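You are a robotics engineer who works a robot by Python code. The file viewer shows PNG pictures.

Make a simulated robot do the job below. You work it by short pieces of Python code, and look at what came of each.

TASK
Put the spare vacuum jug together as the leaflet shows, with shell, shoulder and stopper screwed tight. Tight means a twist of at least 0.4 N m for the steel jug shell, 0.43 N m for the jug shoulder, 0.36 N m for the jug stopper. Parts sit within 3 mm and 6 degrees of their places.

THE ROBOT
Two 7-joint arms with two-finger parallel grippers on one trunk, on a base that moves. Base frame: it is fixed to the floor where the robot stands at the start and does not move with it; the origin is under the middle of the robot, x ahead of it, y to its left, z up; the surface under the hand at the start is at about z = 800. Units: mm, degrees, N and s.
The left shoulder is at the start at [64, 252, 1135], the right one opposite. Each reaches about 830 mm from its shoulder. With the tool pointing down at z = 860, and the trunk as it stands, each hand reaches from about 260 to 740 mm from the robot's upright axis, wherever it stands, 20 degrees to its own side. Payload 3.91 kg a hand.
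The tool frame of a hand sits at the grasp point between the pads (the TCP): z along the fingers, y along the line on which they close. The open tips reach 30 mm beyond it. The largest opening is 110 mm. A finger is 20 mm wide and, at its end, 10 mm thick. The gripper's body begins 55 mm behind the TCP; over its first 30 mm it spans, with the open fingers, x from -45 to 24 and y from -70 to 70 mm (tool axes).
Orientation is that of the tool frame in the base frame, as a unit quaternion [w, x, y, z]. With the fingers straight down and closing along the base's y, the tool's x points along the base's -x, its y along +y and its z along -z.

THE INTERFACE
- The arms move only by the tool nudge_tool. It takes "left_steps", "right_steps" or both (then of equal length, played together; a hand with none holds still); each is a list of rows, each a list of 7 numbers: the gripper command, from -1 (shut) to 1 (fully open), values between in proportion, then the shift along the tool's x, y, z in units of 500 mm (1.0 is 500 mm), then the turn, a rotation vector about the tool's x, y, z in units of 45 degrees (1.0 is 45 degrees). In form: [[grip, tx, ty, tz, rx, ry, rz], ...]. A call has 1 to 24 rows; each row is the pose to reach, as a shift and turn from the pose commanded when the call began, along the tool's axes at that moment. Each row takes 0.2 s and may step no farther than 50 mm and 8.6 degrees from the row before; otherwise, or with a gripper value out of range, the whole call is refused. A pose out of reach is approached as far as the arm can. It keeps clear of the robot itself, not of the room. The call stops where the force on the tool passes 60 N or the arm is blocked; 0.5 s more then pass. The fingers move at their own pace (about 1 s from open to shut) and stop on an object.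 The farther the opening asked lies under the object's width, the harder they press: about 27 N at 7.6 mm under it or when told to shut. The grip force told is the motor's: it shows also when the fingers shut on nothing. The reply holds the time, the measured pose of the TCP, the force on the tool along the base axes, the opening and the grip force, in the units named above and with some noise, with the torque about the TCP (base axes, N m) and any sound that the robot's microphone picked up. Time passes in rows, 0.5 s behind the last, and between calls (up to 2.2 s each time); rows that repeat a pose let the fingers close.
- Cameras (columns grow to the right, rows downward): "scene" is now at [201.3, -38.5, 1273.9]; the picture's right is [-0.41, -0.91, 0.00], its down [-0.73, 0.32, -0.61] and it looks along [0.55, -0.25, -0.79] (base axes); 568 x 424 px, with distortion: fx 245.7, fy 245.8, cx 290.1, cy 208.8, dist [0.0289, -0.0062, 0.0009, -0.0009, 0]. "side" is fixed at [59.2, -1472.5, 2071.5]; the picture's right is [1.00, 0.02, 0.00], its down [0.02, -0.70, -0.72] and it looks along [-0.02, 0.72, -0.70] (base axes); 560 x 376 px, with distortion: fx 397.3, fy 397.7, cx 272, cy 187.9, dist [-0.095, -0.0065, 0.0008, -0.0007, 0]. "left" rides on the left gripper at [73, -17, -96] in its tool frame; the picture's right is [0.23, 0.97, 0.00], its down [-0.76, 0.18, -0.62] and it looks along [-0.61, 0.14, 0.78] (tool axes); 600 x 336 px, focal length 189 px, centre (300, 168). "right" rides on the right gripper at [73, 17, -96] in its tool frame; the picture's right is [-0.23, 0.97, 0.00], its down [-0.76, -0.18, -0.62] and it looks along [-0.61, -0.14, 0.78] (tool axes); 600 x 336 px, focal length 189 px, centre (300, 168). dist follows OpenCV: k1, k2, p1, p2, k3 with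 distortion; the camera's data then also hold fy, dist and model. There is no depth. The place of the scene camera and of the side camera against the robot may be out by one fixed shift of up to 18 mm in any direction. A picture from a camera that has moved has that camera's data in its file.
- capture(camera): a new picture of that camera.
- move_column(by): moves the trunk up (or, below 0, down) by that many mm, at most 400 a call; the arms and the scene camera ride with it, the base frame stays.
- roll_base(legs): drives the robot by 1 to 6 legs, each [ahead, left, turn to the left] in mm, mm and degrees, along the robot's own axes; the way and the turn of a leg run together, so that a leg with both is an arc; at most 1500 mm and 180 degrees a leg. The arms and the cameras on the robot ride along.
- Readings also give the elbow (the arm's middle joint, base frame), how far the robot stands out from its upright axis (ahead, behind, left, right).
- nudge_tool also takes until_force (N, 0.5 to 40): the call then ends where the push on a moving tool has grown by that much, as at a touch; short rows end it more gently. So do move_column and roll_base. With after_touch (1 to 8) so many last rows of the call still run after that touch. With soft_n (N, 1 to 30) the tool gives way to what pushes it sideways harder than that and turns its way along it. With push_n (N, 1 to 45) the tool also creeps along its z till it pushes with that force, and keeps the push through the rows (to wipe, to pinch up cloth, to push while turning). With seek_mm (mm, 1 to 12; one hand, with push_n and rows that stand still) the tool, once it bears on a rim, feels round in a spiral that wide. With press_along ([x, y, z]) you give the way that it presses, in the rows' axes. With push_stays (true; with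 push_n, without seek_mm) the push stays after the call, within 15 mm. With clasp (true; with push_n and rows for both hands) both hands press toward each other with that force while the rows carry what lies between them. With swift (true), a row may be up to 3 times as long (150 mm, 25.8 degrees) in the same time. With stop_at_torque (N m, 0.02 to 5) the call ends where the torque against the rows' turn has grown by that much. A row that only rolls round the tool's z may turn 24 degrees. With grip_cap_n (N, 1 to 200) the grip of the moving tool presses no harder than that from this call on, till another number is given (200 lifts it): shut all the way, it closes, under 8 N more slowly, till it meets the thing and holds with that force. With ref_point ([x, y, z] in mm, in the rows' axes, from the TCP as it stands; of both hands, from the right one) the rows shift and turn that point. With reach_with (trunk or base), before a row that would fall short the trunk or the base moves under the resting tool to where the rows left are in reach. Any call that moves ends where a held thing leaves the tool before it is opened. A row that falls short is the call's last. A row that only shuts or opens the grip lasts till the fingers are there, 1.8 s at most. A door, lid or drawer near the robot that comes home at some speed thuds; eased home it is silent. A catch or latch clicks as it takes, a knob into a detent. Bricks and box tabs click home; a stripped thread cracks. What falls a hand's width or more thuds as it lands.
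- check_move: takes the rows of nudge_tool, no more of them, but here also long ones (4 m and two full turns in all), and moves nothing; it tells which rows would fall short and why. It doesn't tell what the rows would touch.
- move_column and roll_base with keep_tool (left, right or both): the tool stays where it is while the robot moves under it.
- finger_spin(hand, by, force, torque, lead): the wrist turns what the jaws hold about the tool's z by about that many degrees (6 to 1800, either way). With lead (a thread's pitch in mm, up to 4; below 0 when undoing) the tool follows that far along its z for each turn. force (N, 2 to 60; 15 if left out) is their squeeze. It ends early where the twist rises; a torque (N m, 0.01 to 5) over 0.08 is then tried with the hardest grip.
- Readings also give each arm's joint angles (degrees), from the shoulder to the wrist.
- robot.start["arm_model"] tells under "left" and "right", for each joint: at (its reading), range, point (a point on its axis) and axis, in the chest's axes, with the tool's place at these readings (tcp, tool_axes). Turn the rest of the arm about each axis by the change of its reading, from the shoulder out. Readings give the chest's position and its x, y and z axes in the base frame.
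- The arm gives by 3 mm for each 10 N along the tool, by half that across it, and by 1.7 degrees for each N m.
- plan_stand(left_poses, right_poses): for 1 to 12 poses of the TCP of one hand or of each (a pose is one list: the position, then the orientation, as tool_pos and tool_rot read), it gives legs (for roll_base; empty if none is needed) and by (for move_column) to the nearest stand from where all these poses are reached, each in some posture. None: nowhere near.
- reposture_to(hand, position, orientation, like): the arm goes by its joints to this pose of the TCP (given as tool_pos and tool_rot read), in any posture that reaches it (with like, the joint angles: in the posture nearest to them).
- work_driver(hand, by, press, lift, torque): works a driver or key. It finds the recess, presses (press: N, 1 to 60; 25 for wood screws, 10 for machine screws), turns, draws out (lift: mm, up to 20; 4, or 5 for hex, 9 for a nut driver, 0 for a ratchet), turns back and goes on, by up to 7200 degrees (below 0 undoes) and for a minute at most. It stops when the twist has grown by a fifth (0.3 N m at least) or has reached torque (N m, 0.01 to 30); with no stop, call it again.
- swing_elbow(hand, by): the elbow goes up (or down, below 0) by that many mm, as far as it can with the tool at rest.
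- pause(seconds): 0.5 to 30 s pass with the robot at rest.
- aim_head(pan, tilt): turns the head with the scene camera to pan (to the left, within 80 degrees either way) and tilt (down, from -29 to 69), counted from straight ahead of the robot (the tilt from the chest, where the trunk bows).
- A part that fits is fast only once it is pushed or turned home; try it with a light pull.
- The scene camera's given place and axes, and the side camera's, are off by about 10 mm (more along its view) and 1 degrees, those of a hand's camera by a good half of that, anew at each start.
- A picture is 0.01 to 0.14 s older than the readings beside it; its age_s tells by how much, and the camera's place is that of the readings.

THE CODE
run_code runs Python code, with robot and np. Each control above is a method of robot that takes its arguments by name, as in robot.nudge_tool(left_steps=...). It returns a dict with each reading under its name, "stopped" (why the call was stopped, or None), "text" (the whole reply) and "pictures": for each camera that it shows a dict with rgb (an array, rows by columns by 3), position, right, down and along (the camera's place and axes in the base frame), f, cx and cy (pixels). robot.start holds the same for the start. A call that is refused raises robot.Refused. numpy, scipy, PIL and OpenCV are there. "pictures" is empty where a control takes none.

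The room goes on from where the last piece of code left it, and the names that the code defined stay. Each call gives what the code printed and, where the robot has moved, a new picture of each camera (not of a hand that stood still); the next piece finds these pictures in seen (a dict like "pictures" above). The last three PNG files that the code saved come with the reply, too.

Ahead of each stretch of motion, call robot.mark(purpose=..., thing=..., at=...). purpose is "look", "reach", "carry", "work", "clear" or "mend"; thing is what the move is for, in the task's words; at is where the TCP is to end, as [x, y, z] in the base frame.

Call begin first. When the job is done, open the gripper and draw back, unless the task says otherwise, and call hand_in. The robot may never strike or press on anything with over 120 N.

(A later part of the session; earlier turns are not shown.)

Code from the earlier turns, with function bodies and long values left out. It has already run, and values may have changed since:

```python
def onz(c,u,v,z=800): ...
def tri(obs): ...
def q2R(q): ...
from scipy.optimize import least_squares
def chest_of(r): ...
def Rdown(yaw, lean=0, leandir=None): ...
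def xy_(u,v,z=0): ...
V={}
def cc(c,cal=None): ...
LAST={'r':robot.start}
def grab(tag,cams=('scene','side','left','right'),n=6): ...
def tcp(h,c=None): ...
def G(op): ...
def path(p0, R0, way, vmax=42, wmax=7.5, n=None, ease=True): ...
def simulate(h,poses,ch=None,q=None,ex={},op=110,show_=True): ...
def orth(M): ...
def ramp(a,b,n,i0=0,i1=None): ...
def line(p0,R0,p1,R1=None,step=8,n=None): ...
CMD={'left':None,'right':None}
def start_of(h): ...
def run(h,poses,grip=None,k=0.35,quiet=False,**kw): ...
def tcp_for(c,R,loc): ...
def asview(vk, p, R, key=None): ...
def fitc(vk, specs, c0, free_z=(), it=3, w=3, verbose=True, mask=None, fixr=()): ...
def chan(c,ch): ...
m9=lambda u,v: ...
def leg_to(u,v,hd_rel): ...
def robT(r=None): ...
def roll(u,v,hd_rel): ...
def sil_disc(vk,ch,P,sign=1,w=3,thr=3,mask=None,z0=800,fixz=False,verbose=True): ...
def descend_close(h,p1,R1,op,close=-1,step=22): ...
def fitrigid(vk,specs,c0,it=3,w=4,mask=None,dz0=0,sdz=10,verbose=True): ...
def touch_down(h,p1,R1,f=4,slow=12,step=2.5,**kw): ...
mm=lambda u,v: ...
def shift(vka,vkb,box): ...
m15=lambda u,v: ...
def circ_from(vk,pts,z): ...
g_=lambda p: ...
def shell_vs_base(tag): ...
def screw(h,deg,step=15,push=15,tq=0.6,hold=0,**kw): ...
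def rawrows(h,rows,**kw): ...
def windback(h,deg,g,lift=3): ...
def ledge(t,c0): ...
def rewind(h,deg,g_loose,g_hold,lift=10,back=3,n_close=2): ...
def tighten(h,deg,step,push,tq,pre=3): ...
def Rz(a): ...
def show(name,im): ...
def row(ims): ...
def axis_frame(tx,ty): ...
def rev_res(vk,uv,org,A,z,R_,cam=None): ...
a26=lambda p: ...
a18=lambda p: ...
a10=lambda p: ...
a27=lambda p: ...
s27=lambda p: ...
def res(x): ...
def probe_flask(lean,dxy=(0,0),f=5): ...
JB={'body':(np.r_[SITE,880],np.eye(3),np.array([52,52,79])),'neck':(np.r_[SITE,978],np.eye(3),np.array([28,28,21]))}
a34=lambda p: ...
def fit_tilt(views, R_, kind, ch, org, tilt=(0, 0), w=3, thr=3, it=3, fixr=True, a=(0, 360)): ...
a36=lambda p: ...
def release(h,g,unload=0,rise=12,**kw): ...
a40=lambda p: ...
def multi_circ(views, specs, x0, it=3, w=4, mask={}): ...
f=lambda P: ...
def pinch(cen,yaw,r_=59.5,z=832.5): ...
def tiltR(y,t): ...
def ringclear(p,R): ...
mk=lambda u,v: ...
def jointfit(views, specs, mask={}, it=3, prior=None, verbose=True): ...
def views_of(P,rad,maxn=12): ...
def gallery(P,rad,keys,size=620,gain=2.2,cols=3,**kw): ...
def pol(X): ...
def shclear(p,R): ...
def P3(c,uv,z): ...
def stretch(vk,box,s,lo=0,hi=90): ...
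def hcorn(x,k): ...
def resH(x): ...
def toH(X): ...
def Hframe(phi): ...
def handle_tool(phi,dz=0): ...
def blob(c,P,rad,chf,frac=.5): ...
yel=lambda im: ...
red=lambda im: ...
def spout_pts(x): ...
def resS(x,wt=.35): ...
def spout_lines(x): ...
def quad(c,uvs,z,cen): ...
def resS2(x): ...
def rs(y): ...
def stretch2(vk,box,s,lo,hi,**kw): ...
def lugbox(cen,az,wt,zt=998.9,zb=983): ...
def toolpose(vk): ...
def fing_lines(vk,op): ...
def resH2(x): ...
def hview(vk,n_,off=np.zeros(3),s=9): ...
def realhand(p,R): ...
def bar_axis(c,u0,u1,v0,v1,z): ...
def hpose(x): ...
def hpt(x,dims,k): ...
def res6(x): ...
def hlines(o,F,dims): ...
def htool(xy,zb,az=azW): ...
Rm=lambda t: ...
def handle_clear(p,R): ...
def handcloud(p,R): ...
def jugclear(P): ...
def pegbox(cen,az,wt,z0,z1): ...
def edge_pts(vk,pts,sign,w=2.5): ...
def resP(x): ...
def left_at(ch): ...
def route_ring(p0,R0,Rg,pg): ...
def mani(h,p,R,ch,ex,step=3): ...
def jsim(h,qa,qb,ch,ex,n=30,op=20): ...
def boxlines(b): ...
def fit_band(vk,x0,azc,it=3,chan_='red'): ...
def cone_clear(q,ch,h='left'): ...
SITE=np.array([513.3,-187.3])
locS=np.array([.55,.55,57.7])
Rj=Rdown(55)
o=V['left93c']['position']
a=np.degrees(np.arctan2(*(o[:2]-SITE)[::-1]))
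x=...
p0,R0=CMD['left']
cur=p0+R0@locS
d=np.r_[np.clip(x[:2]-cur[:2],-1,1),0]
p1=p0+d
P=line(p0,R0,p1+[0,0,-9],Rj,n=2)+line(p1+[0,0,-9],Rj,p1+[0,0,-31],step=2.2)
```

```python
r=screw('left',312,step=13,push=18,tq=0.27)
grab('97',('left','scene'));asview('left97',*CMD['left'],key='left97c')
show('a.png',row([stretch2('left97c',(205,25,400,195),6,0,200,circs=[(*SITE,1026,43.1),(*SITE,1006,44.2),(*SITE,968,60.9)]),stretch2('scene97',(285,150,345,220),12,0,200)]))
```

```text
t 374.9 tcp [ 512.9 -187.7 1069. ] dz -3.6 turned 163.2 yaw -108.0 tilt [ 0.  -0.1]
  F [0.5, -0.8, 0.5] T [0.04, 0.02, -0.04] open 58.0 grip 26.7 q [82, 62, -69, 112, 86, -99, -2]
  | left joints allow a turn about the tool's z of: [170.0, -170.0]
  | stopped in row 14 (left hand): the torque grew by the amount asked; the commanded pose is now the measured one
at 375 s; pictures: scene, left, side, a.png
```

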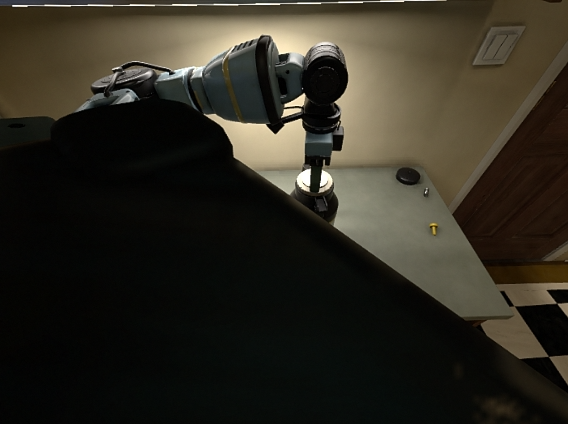

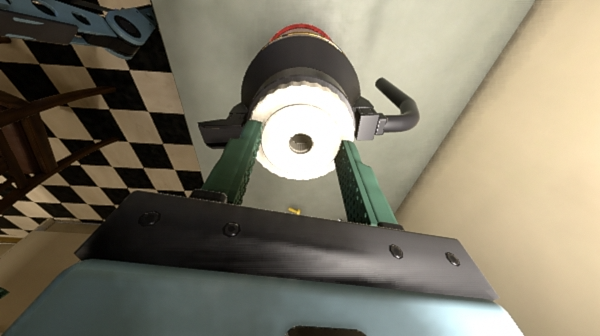

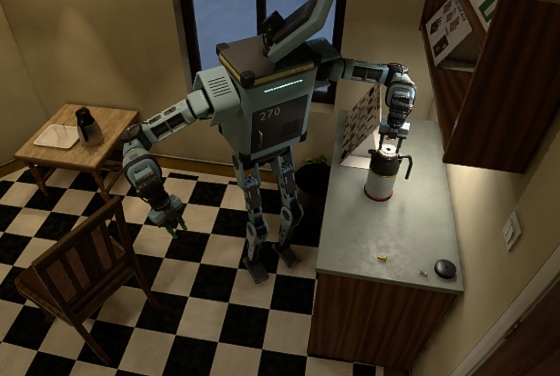

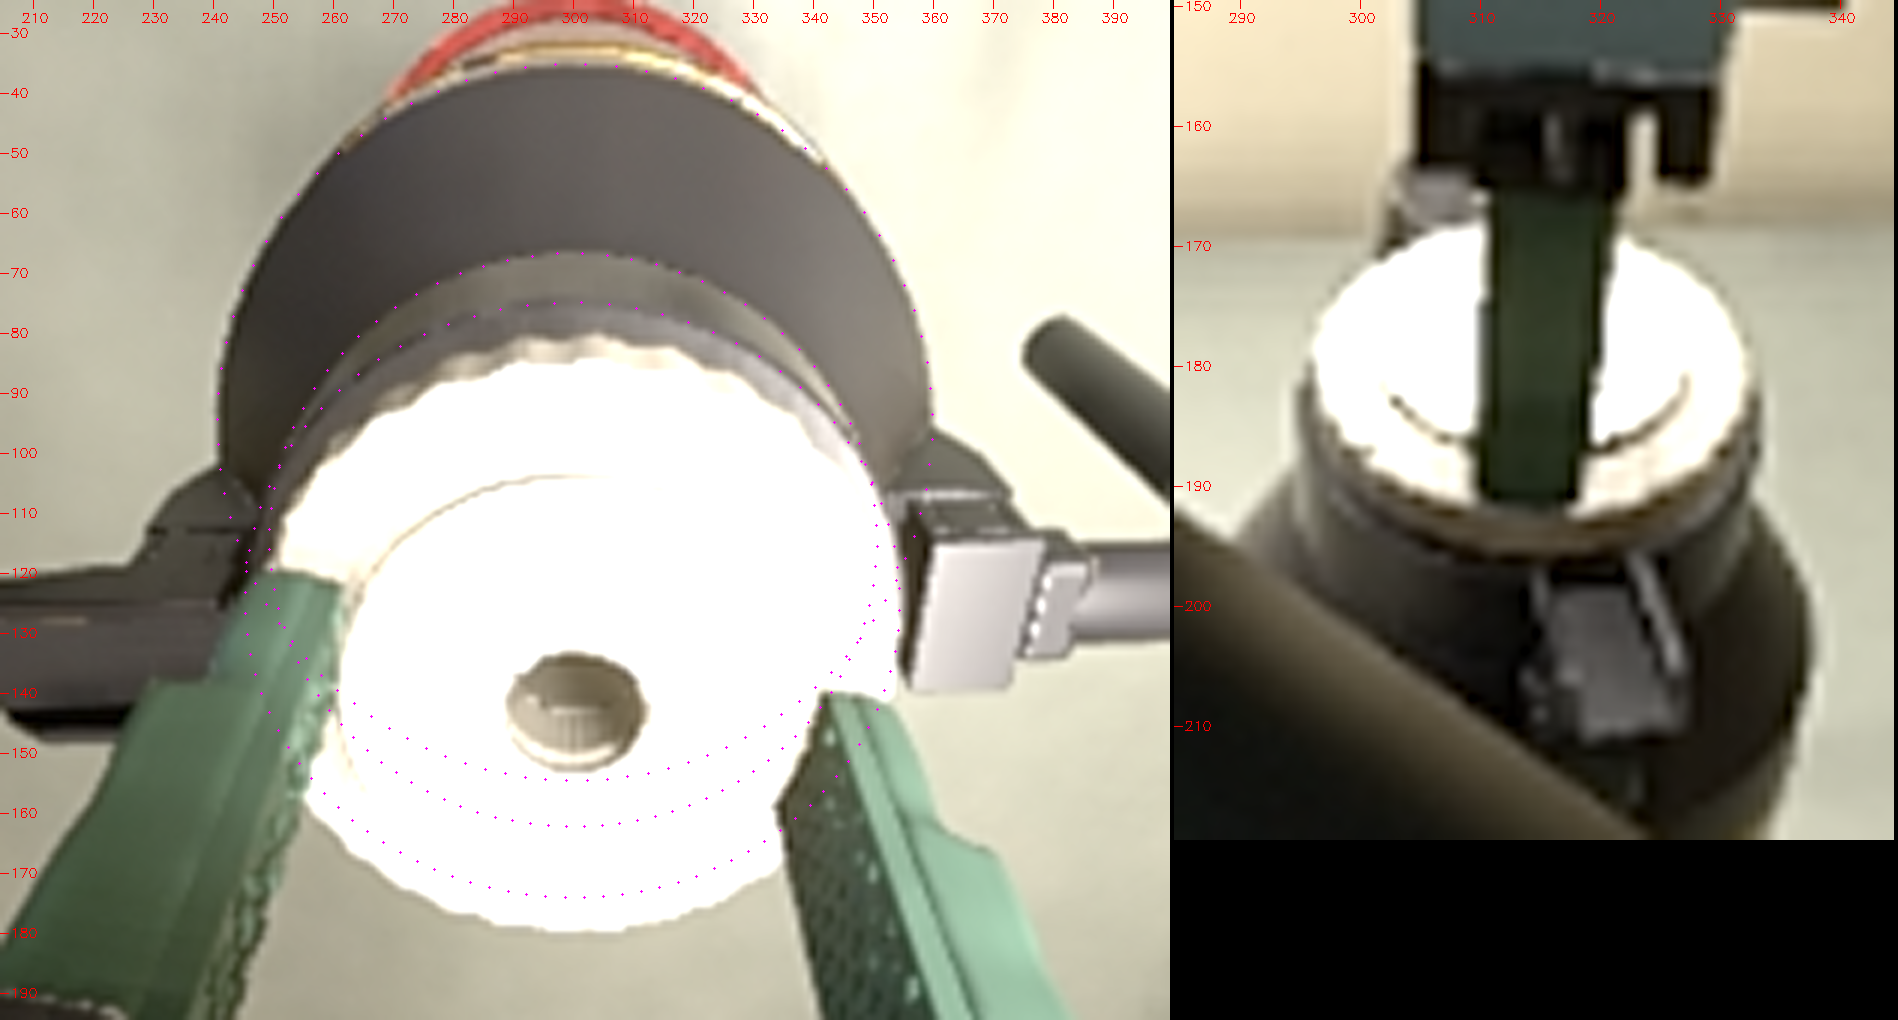

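```python
r=tighten('left',7,1.4,21,0.9,pre=3)
grab('98',('left','scene'));asview('left98',*CMD['left'],key='left98c')
print(shift('left97','left98',(355,105,400,145)),shift('left97','left98',(205,115,240,150)))
show('a.png',row([stretch2('left98c',(205,25,400,195),6,0,200),stretch2('scene98',(255,100,345,220),8,0,200)]))
```

```text
from yaw -108.0 z 1068.1
t 377.6 tcp [ 512.9 -187.5 1069.5] yaw -113.6 tilt [-0.1 -0.3] F [0.1, -0.3, 20.6] T [0.22, 0.14, 0.69] open 58.0 grip 26.9 None
[ 0.22 -0.31] [0.01 0.06]
at 378 s; pictures: scene, left, side, a.png
```

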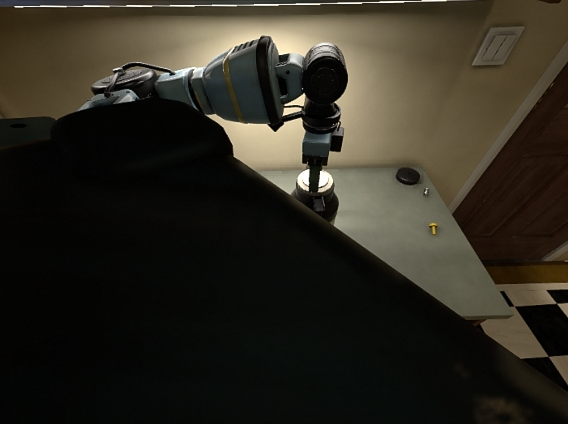

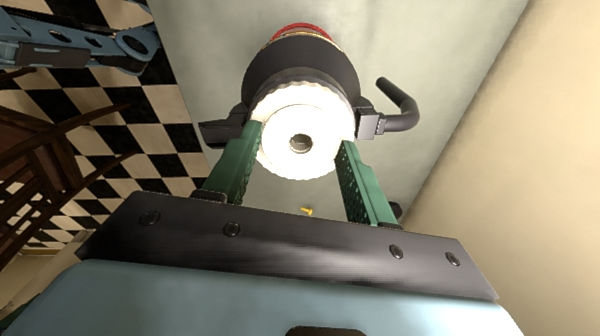

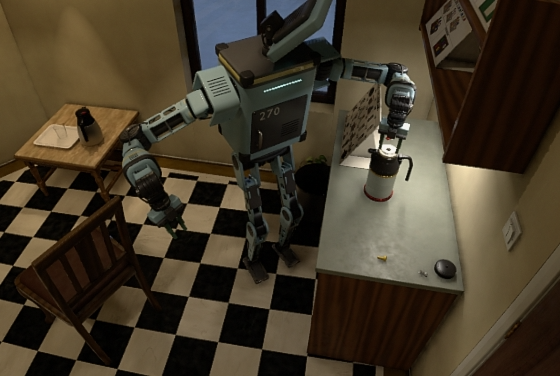

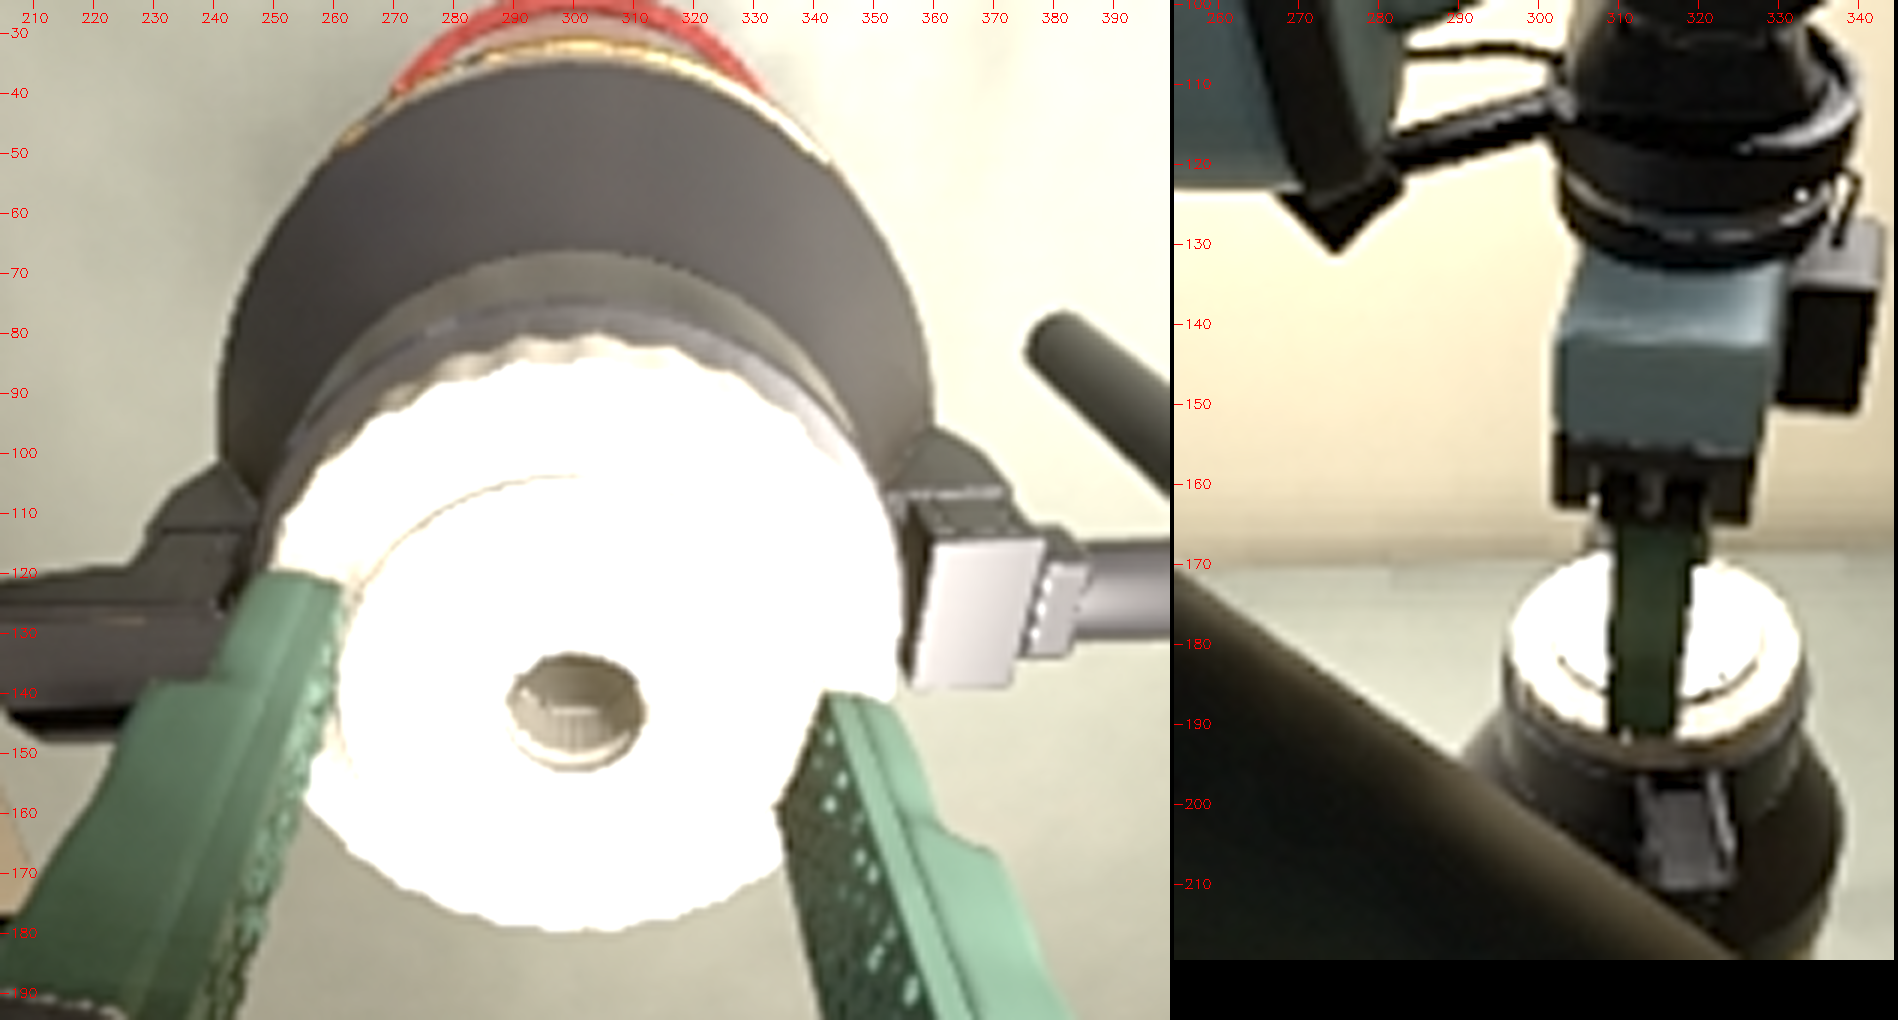

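```python
ks=['left83','left84','left85','left82']
show('a.png',np.vstack([row([stretch2(k,(310,0,470,40),6,0,255) for k in ks[:2]]),row([stretch2(k,(310,0,470,40),6,0,255) for k in ks[2:]])]))
c=cc(V['left84'])
for nm,uv in [('tail corner bottom',(347,22)),('tail/hub',(412,21)),('hub low',(432,23)),('hub right',(458,3))]:
    print(nm,[onz(c,*uv,z).round(1) for z in (800,808)])
print([(x[0],x[1],x[3]) for x in views_of((650,207,805),40,14)])
show('b.png',gallery((650,207,805),42,['right26c','right49c','left93c','left94c','left96c','right77c'],gain=1.0))
```

```text
tail corner bottom [array([631.9, 193.2, 800. ]), array([631. , 192.7, 808. ])]
tail/hub [array([662.6, 205.8, 800. ]), array([659.8, 204.4, 808. ])]
hub low [array([672.6, 208.8, 800. ]), array([669.1, 207.3, 808. ])]
hub right [array([678.3, 219.5, 800. ]), array([674.5, 217.2, 808. ])]
[(129, 'left84', [-32, -23, 122]), (145, 'left83', [-33, -23, 139]), (226, 'left82', [-26, -26, 223]), (226, 'left85', [-27, -25, 223]), (409, 'left2', [-394, -62, 89]), (431, 'right26c', [-102, -304, 287]), (492, 'left0', [-289, -222, 331]), (540, 'left3', [-332, 32, 425]), (551, 'right49c', [-210, -397, 319]), (552, 'right48c', [-210, -397, 321]), (554, 'right65c', [-88, -446, 317]), (554, 'right66c', [-209, -403, 317]), (554, 'right77c', [-109, -492, 230]), (555, 'right78c', [-109, -492, 232])]
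at 378 s; pictures: a.png, b.png
```

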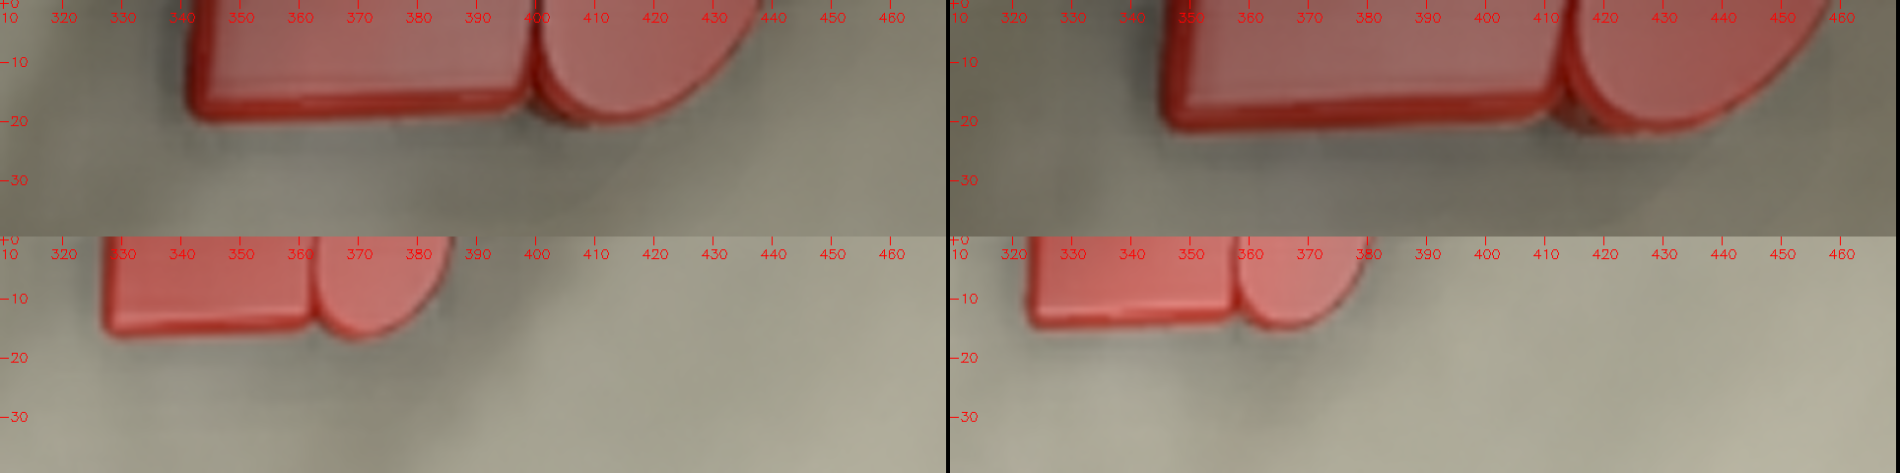

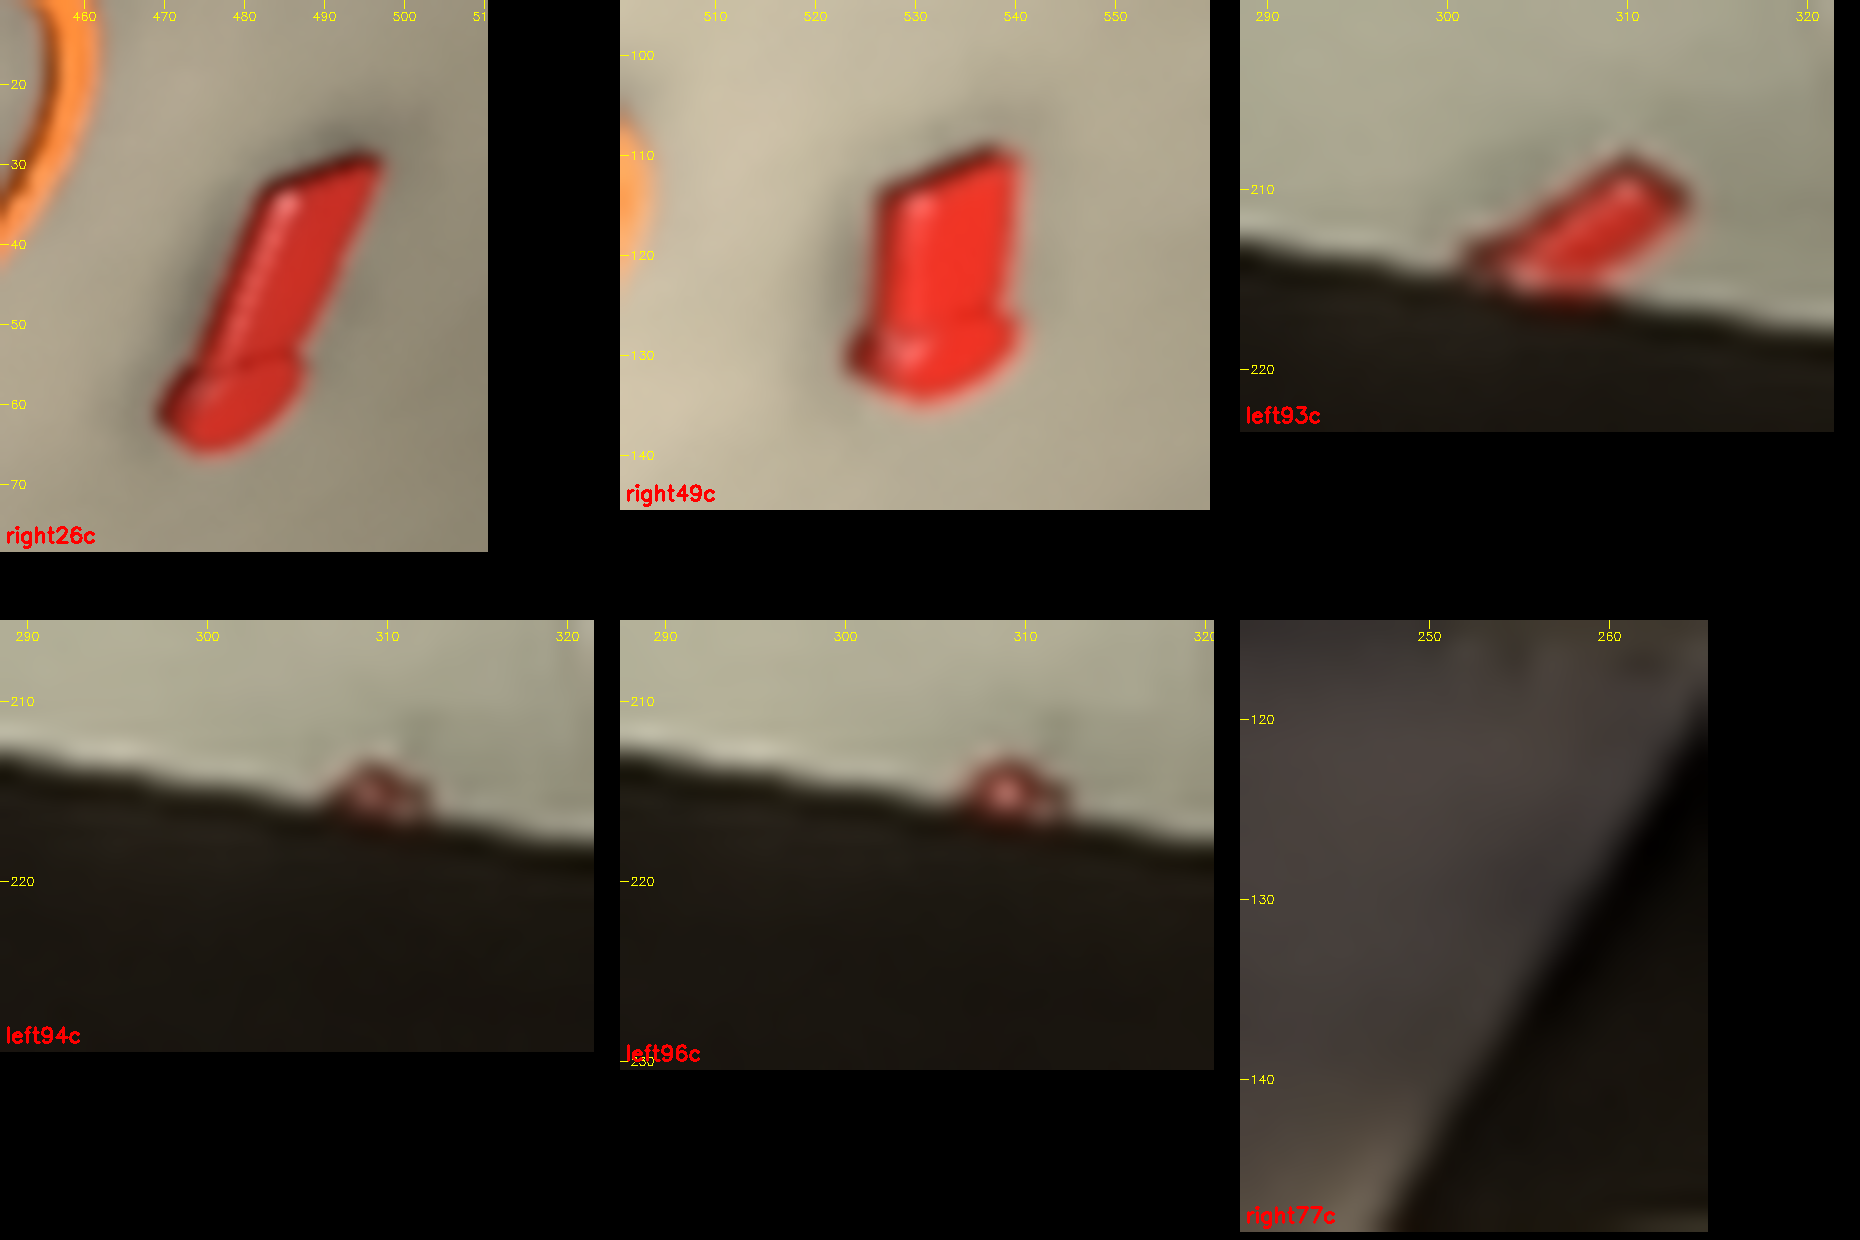

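```python
HUB=np.array([665,215.]);azL=22.
azW=-9.;uW=np.array([np.cos(np.radians(azW)),np.sin(np.radians(azW))])
JB['neck']=(np.r_[SITE,1005],np.eye(3),np.array([40,40,38]));JB['handle']=(np.r_[SITE+80*uW,955],Rz(azW).T,np.array([35,10,67]));JB['spout']=(np.r_[SITE-62*uW,1018],Rz(azW).T,np.array([20,11,14]))
ch=chest_of(LAST['r']);p0,R0=CMD['left']
for lean in (15,22,30):
    Rl=Rdown(azL+180,lean,azL+180);pg=tcp_for(np.r_[HUB,806],Rl,np.array([0,0,27.]));ph=pg-Rl[:,2]*45+[0,0,15]
    print('lean',lean);mani('left',pg,Rl,ch,JB,4)
    P=path(p0+[0,0,20],R0,[(xy_(245,560,1078),Rdown(-125)),(xy_(292,700,1010),Rdown(-145,lean*.6,azL+180)),(ph,Rl)],vmax=36)
    q=simulate('left',P,ex=JB,op=40);q=simulate('left',line(ph,Rl,pg),q=q,ex=JB,op=40);print(cone_clear(q,ch))
```

```text
lean 15
     ([107, 97, -146, 73, 120, -55, -140], 1228, [121, 947], {'leaflet': 5})
     ([86, 95, -130, 73, 126, -52, -143], 1238, [131, 939], {'leaflet': 12})
     ([62, 94, -109, 73, 130, -51, -144], 1244, [137, 933], {'leaflet': 15})
     ([38, 94, -88, 73, 133, -49, -146], 1249, [142, 928], {'leaflet': 17})
     ([15, 94, -66, 73, 136, -48, -147], 1253, [146, 923], {'leaflet': 20})
     ([-9, 95, -46, 73, 141, -47, -150], 1258, [153, 916], {'leaflet': 23})
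     ([-33, 99, -29, 73, 152, -44, -156], 1268, [166, 898], {'leaflet': 29})
rows 16 end q [  65.  101. -102.   77.  123.  -60. -140.] elbow [ 502.  318. 1269.] {'leaflet': (31, 7), 'cabinet': (38, 4), 'wall': (111, 15), 'counter': (59, 15), 'body': (80, 3), 'neck': (13, 1), 'handle': (39, 0), 'spout': (31, 0)}
rows 8 end q [  63.   94. -110.   73.  130.  -51. -144.] elbow [ 519.  294. 1245.] {'leaflet': (15, 7), 'cabinet': (111, 0), 'wall': (112, 0), 'counter': (1, 7), 'body': (293, 7), 'neck': (319, 5), 'handle': (340, 7), 'spout': (364, 7)}
19
lean 22
     ([-34, 75, 11, 63, 111, -73, -143], 1177, [107, 949], {'leaflet': -13})
     ([-39, 86, -4, 63, 132, -63, -149], 1217, [137, 930], {'leaflet': 11})
     ([-26, 89, -22, 63, 137, -60, -152], 1225, [145, 922], {'leaflet': 17})
     ([13, 89, -62, 63, 140, -60, -153], 1227, [148, 919], {'leaflet': 18})
     ([47, 89, -96, 63, 140, -60, -153], 1228, [149, 918], {'leaflet': 19})
     ([35, 89, -85, 63, 140, -60, -153], 1228, [149, 919], {'leaflet': 19})
     ([69, 89, -119, 63, 141, -59, -153], 1229, [150, 918], {'leaflet': 20})
     ([91, 89, -142, 63, 142, -59, -154], 1230, [151, 917], {'leaflet': 20})
     ([95, 89, -146, 63, 142, -59, -154], 1230, [151, 916], {'leaflet': 20})
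     ([95, 89, -146, 63, 142, -59, -154], 1230, [151, 916], {'leaflet': 20})
     ([95, 89, -146, 63, 142, -59, -154], 1230, [151, 916], {'leaflet': 20})
rows 16 end q [  63.   95. -103.   66.  133.  -68. -149.] elbow [ 516.  298. 1253.] {'leaflet': (36, 7), 'cabinet': (37, 4), 'wall': (95, 15), 'counter': (56, 15), 'body': (80, 3), 'neck': (13, 1), 'handle': (39, 0), 'spout': (31, 0)}
rows 8 end q [  59.   89. -109.   63.  140.  -59. -153.] elbow [ 528.  276. 1229.] {'leaflet': (19, 7), 'cabinet': (113, 0), 'wall': (97, 0), 'counter': (-1, 7), 'body': (301, 7), 'neck': (327, 5), 'handle': (345, 7), 'spout': (356, 7)}
27
lean 30
     ([-9, 61, 17, 49, 86, -96, -148], 1102, [99, 919], {'leaflet': -43})
     ([-12, 71, -2, 49, 108, -86, -149], 1142, [116, 926], {'leaflet': -18})
     ([-5, 78, -25, 49, 125, -79, -153], 1170, [135, 920], {'leaflet': 4})
     ([10, 81, -50, 49, 135, -75, -156], 1185, [146, 912], {'leaflet': 13})
     ([28, 83, -75, 49, 142, -73, -158], 1193, [154, 905], {'leaflet': 18})
     ([48, 83, -100, 49, 148, -72, -161], 1198, [160, 898], {'leaflet': 23})
     ([67, 82, -124, 49, 155, -71, -163], 1204, [167, 889], {'leaflet': 27})
     ([80, 80, -145, 49, 163, -69, -166], 1209, [175, 879], {'leaflet': 31})
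rows 16 end q [  58.   88. -102.   50.  143.  -79. -158.] elbow [ 533.  266. 1223.] {'leaflet': (39, 3), 'cabinet': (35, 4), 'wall': (80, 15), 'counter': (52, 15), 'body': (80, 3), 'neck': (13, 1), 'handle': (39, 0), 'spout': (32, 0)}
rows 8 end q [  52.   83. -106.   49.  150.  -72. -161.] elbow [ 536.  252. 1200.] {'leaflet': (23, 7), 'cabinet': (127, 0), 'wall': (83, 0), 'counter': (-2, 7), 'body': (310, 7), 'neck': (336, 7), 'handle': (352, 7), 'spout': (345, 7)}
29
at 378 s; pictures: none, as the robot has not moved
```

```python
pm,Rm=CMD['left'];CMD['left']=(pm+[0,0,-6.2],Rz(-1.2)@Rm)
Rl=Rdown(azL+180,19,azL+180);pg=tcp_for(np.r_[HUB,806],Rl,np.array([0,0,27.]));ph=pg-Rl[:,2]*22+[0,0,16]
pa=pm+[0,0,-1]
tail=path(pa+[0,0,17],Rm,[(xy_(245,560,1082),Rdown(-125)),(xy_(292,700,1010),Rdown(-145,11,azL+180)),(ph,Rl)],vmax=36)
P=[(pa,Rm)]*3+[(pa+[0,0,7],Rm),(pa+[0,0,17],Rm)]+tail
gs=[-1]+[G(70)]*7+ramp(G(70),G(36),len(P)-8,0,6)
q=simulate('left',P[5:],ex=JB,op=70);print(len(P))
robot.mark(purpose='reach',thing='red lever',at=pg.tolist())
r=run('left',P,gs)
grab('99',('left','scene','side'));asview('left99',*CMD['left'],key='left99c')
show('a.png',stretch2('left99c',(240,80,360,200),13,0,255))
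show('b.png',stretch2('scene99',(285,150,345,220),14,0,255))
```

```text
rows 16 end q [  63.   96. -105.   71.  131.  -60. -146.] elbow [ 514.  301. 1254.] {'leaflet': (23, 3), 'cabinet': (33, 4), 'wall': (108, 14), 'counter': (37, 15), 'body': (83, 2), 'neck': (12, 0), 'handle': (33, 0), 'spout': (26, 0)}
21
t 382.4 left tcp [684.7 222.  865.6] err [ 4.9  1.  -2.7] [ 0.2 -0.2 -0.6] rd-cam [ 1.8 -0.6  0.9]
  F [0.0, 0.8, -0.1] T [-0.01, 0.0, 0.01] open 36.3 grip 0.1 q [61, 95, -104, 69, 131, -61, -147] elbow [520, 298, 1251]
  | left joints allow a turn about the tool's z of: [20.0, -320.0]
at 382 s; pictures: scene, left, side, a.png, b.png
```

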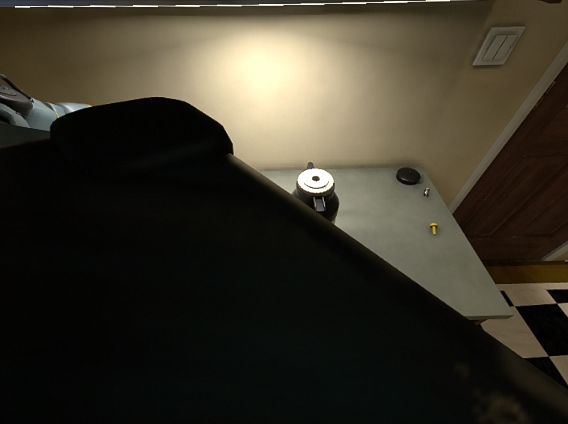

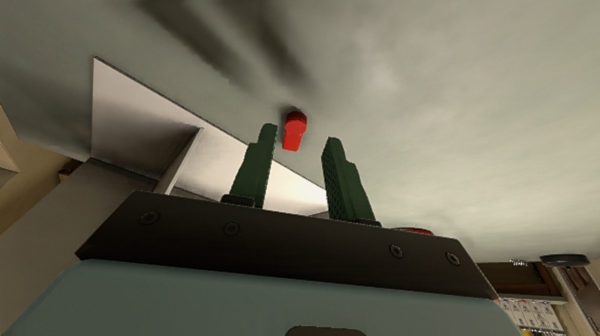

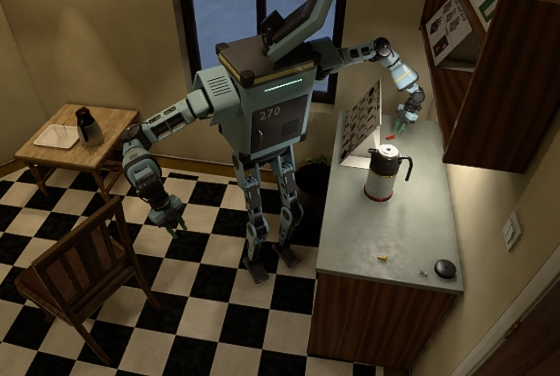

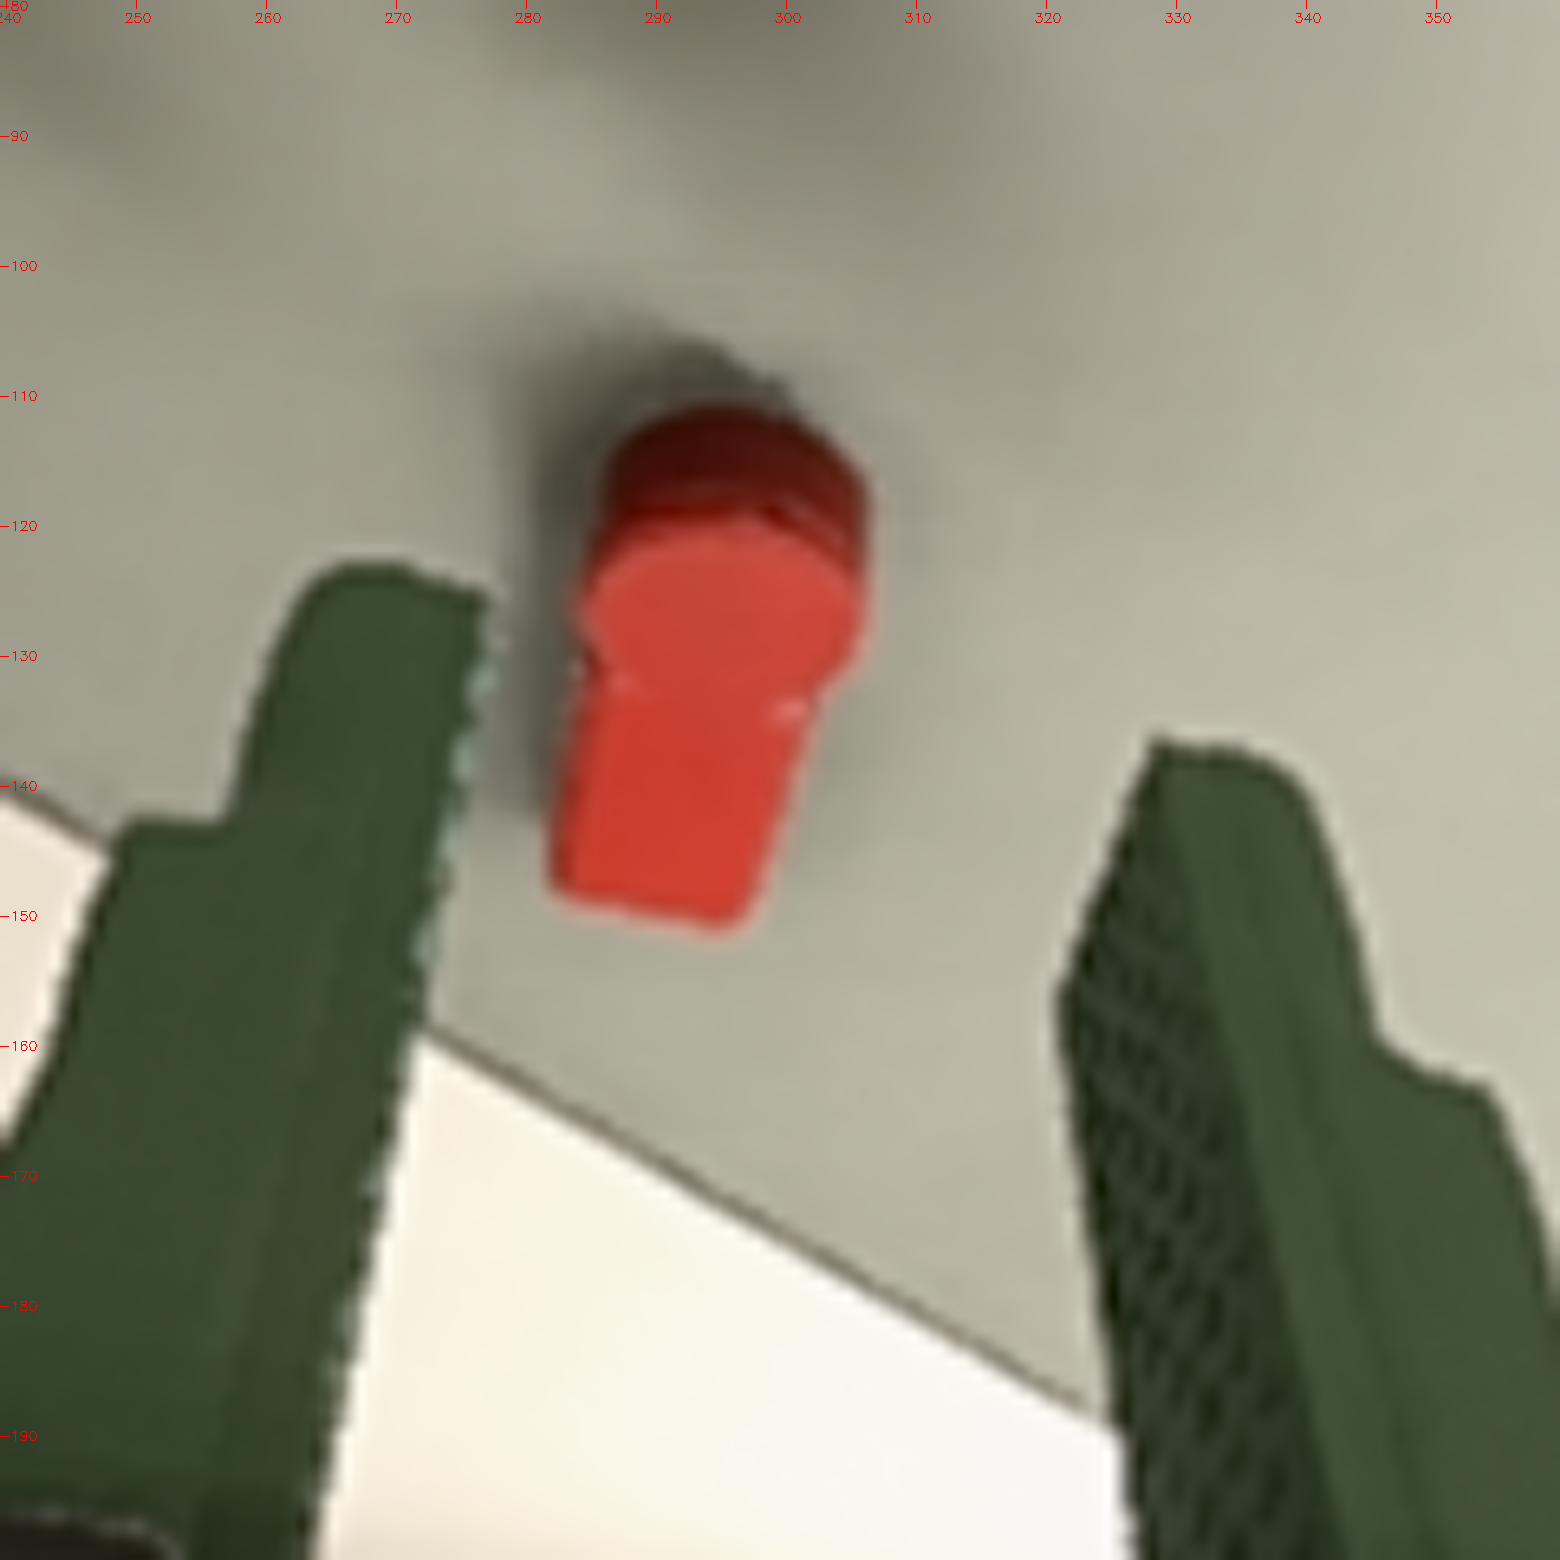

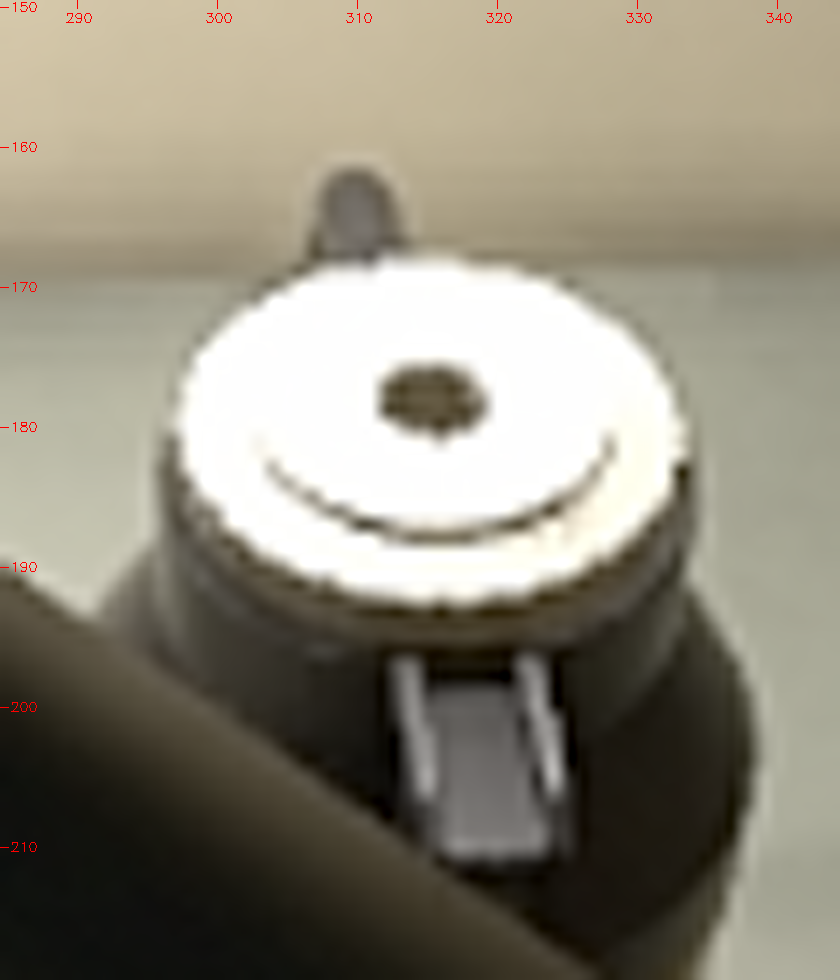

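```python
p,R=tcp('left');rd=np.array(LAST['r']['left_tool_pos'])
CMD['left']=((p+rd-[.5,0,1.0])/2,orth(R+q2R(LAST['r']['left_tool_rot'])));asview('left99',*CMD['left'],key='left99c');print(CMD['left'][0])
C=lambda k:cc(V[k])
X,e=tri([(C('left99c'),296,150.8),(C('left84'),349,18),(C('left83'),346,16.8),(C('left82'),324.5,12.5)]);print('tail end -y corner',X.round(1),np.round(e,1))
X,e=tri([(C('left99c'),300.5,134),(C('left84'),410,15.5),(C('left83'),396.5,14.8),(C('left82'),356,11.3)]);print('tail root -y corner',X.round(1),np.round(e,1))
for z in(808,810,812,814):
    out=[]
    for k,pts in [('left99c',[(295,119.3),(288,121.3),(284.7,126),(287,131),(305.3,128),(302,121.8),(303,132)]),('left84',[(415.7,5),(417.5,13),(422,18),(430,20.2),(440,17.5),(450,10),(456.5,2)]),('left83',[(401,3),(402.5,11),(407,17),(414,19),(423,17),(432,10),(437,2)])]:
        Pz=np.array([onz(C(k),u,v,z) for u,v in pts]);s=least_squares(lambda x:np.linalg.norm(Pz[:,:2]-x[:2],axis=1)-x[2],[665,215,9]);out.append((s.x.round(1).tolist(),np.std(s.fun).round(2)))
    print(z,out)
Pz=np.array([onz(C('left99c'),u,v,800) for u,v in [(295,110.8),(289,112.3),(286,116),(301,112.3),(305.5,116.5)]]);s=least_squares(lambda x:np.linalg.norm(Pz[:,:2]-x[:2],axis=1)-x[2],[665,215,9]);print('base',s.x.round(1))
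show('a.png',row([stretch2('left99c',(275,100,315,158),18,0,140),stretch2('right26c',(462,22,504,72),18,0,255)]))
```

```text
[685.34455895 221.69043642 865.57095636]
tail end -y corner [631.5 195.  805.9] [0.3 0.4 0.7 0.5]
tail root -y corner [657.1 206.1 807.3] [0.6 0.6 0.4 0.6]
808 [([661.6, 215.8, 9.2], np.float64(0.15)), ([663.9, 216.7, 9.6], np.float64(0.05)), ([663.2, 217.1, 9.6], np.float64(0.09))]
810 [([663.4, 216.7, 9.1], np.float64(0.15)), ([663.1, 216.2, 9.5], np.float64(0.05)), ([662.5, 216.6, 9.5], np.float64(0.09))]
812 [([665.2, 217.6, 8.9], np.float64(0.15)), ([662.4, 215.6, 9.3], np.float64(0.05)), ([661.8, 216.2, 9.3], np.float64(0.09))]
814 [([667.0, 218.5, 8.8], np.float64(0.14)), ([661.6, 215.1, 9.1], np.float64(0.05)), ([661.1, 215.7, 9.2], np.float64(0.08))]
base [663.6 217.    9.4]
at 382 s; pictures: a.png
```

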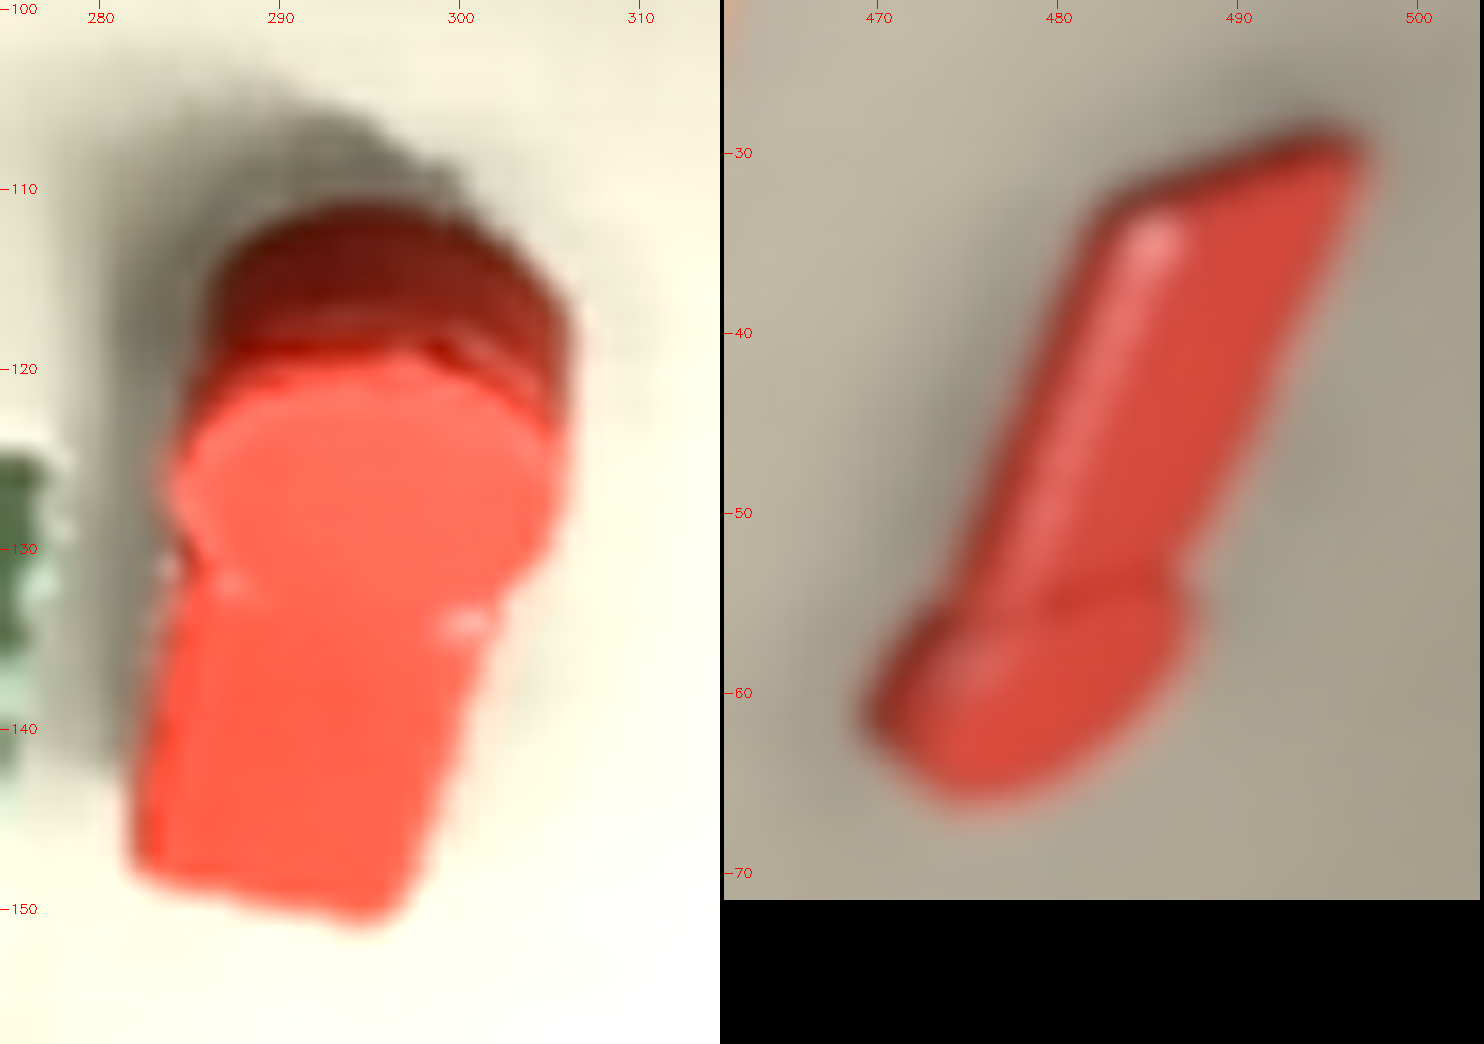

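```python
HUB=np.array([663.4,216.7]);E=(onz(C('left99c'),282.3,148.5,806)+onz(C('left99c'),297,150.8,806))/2
azL=np.degrees(np.arctan2(*(HUB-E[:2])[::-1]));print(E.round(1),azL,np.linalg.norm(HUB-E[:2]))
dL=np.array([np.cos(np.radians(azL)),np.sin(np.radians(azL)),0])
Rl=Rdown(azL+180,19,azL+180);pg=np.r_[HUB,801.8]+4.5*dL-Rl@np.array([10,0,30.])-Rl[:,1]*.5;print(pg.round(1))
q=simulate('left',line(*CMD['left'],pg,Rl),ex=JB,op=36);print(cone_clear(q,chest_of(LAST['r'])))
if abs(azL-23)<3:
    r=descend_close('left',pg,Rl,G(34),close=-1,step=13)
    grab('100',('left',));asview('left100',*CMD['left'],key='left100c')
    show('a.png',stretch2('left100c',(255,100,345,190),16,0,220))
```

```text
[628.8 201.5 806. ] 23.65307710712666 37.8153399041932
[667.6 219.1 833.4]
rows 5 end q [  59.   93. -108.   70.  136.  -54. -147.] elbow [ 522.  290. 1242.] {'leaflet': (18, 4), 'cabinet': (124, 0), 'wall': (106, 0), 'counter': (2, 4), 'body': (297, 4), 'neck': (323, 4), 'handle': (343, 4), 'spout': (362, 4)}
22
t 384.2 left tcp [664.9 219.  835.5] err [-2.7 -0.1  2.1] [0.3 0.1 0.3] rd-cam [ 1.9 -0.3  0.4]
  F [-0.4, -0.6, -0.2] T [0.0, 0.0, 0.0] open 19.3 grip 27.1 q [59, 93, -107, 71, 135, -54, -146] elbow [521, 291, 1244]
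  | left joints allow a turn about the tool's z of: [20.0, -320.0]
at 384 s; pictures: scene, left, side, a.png
```

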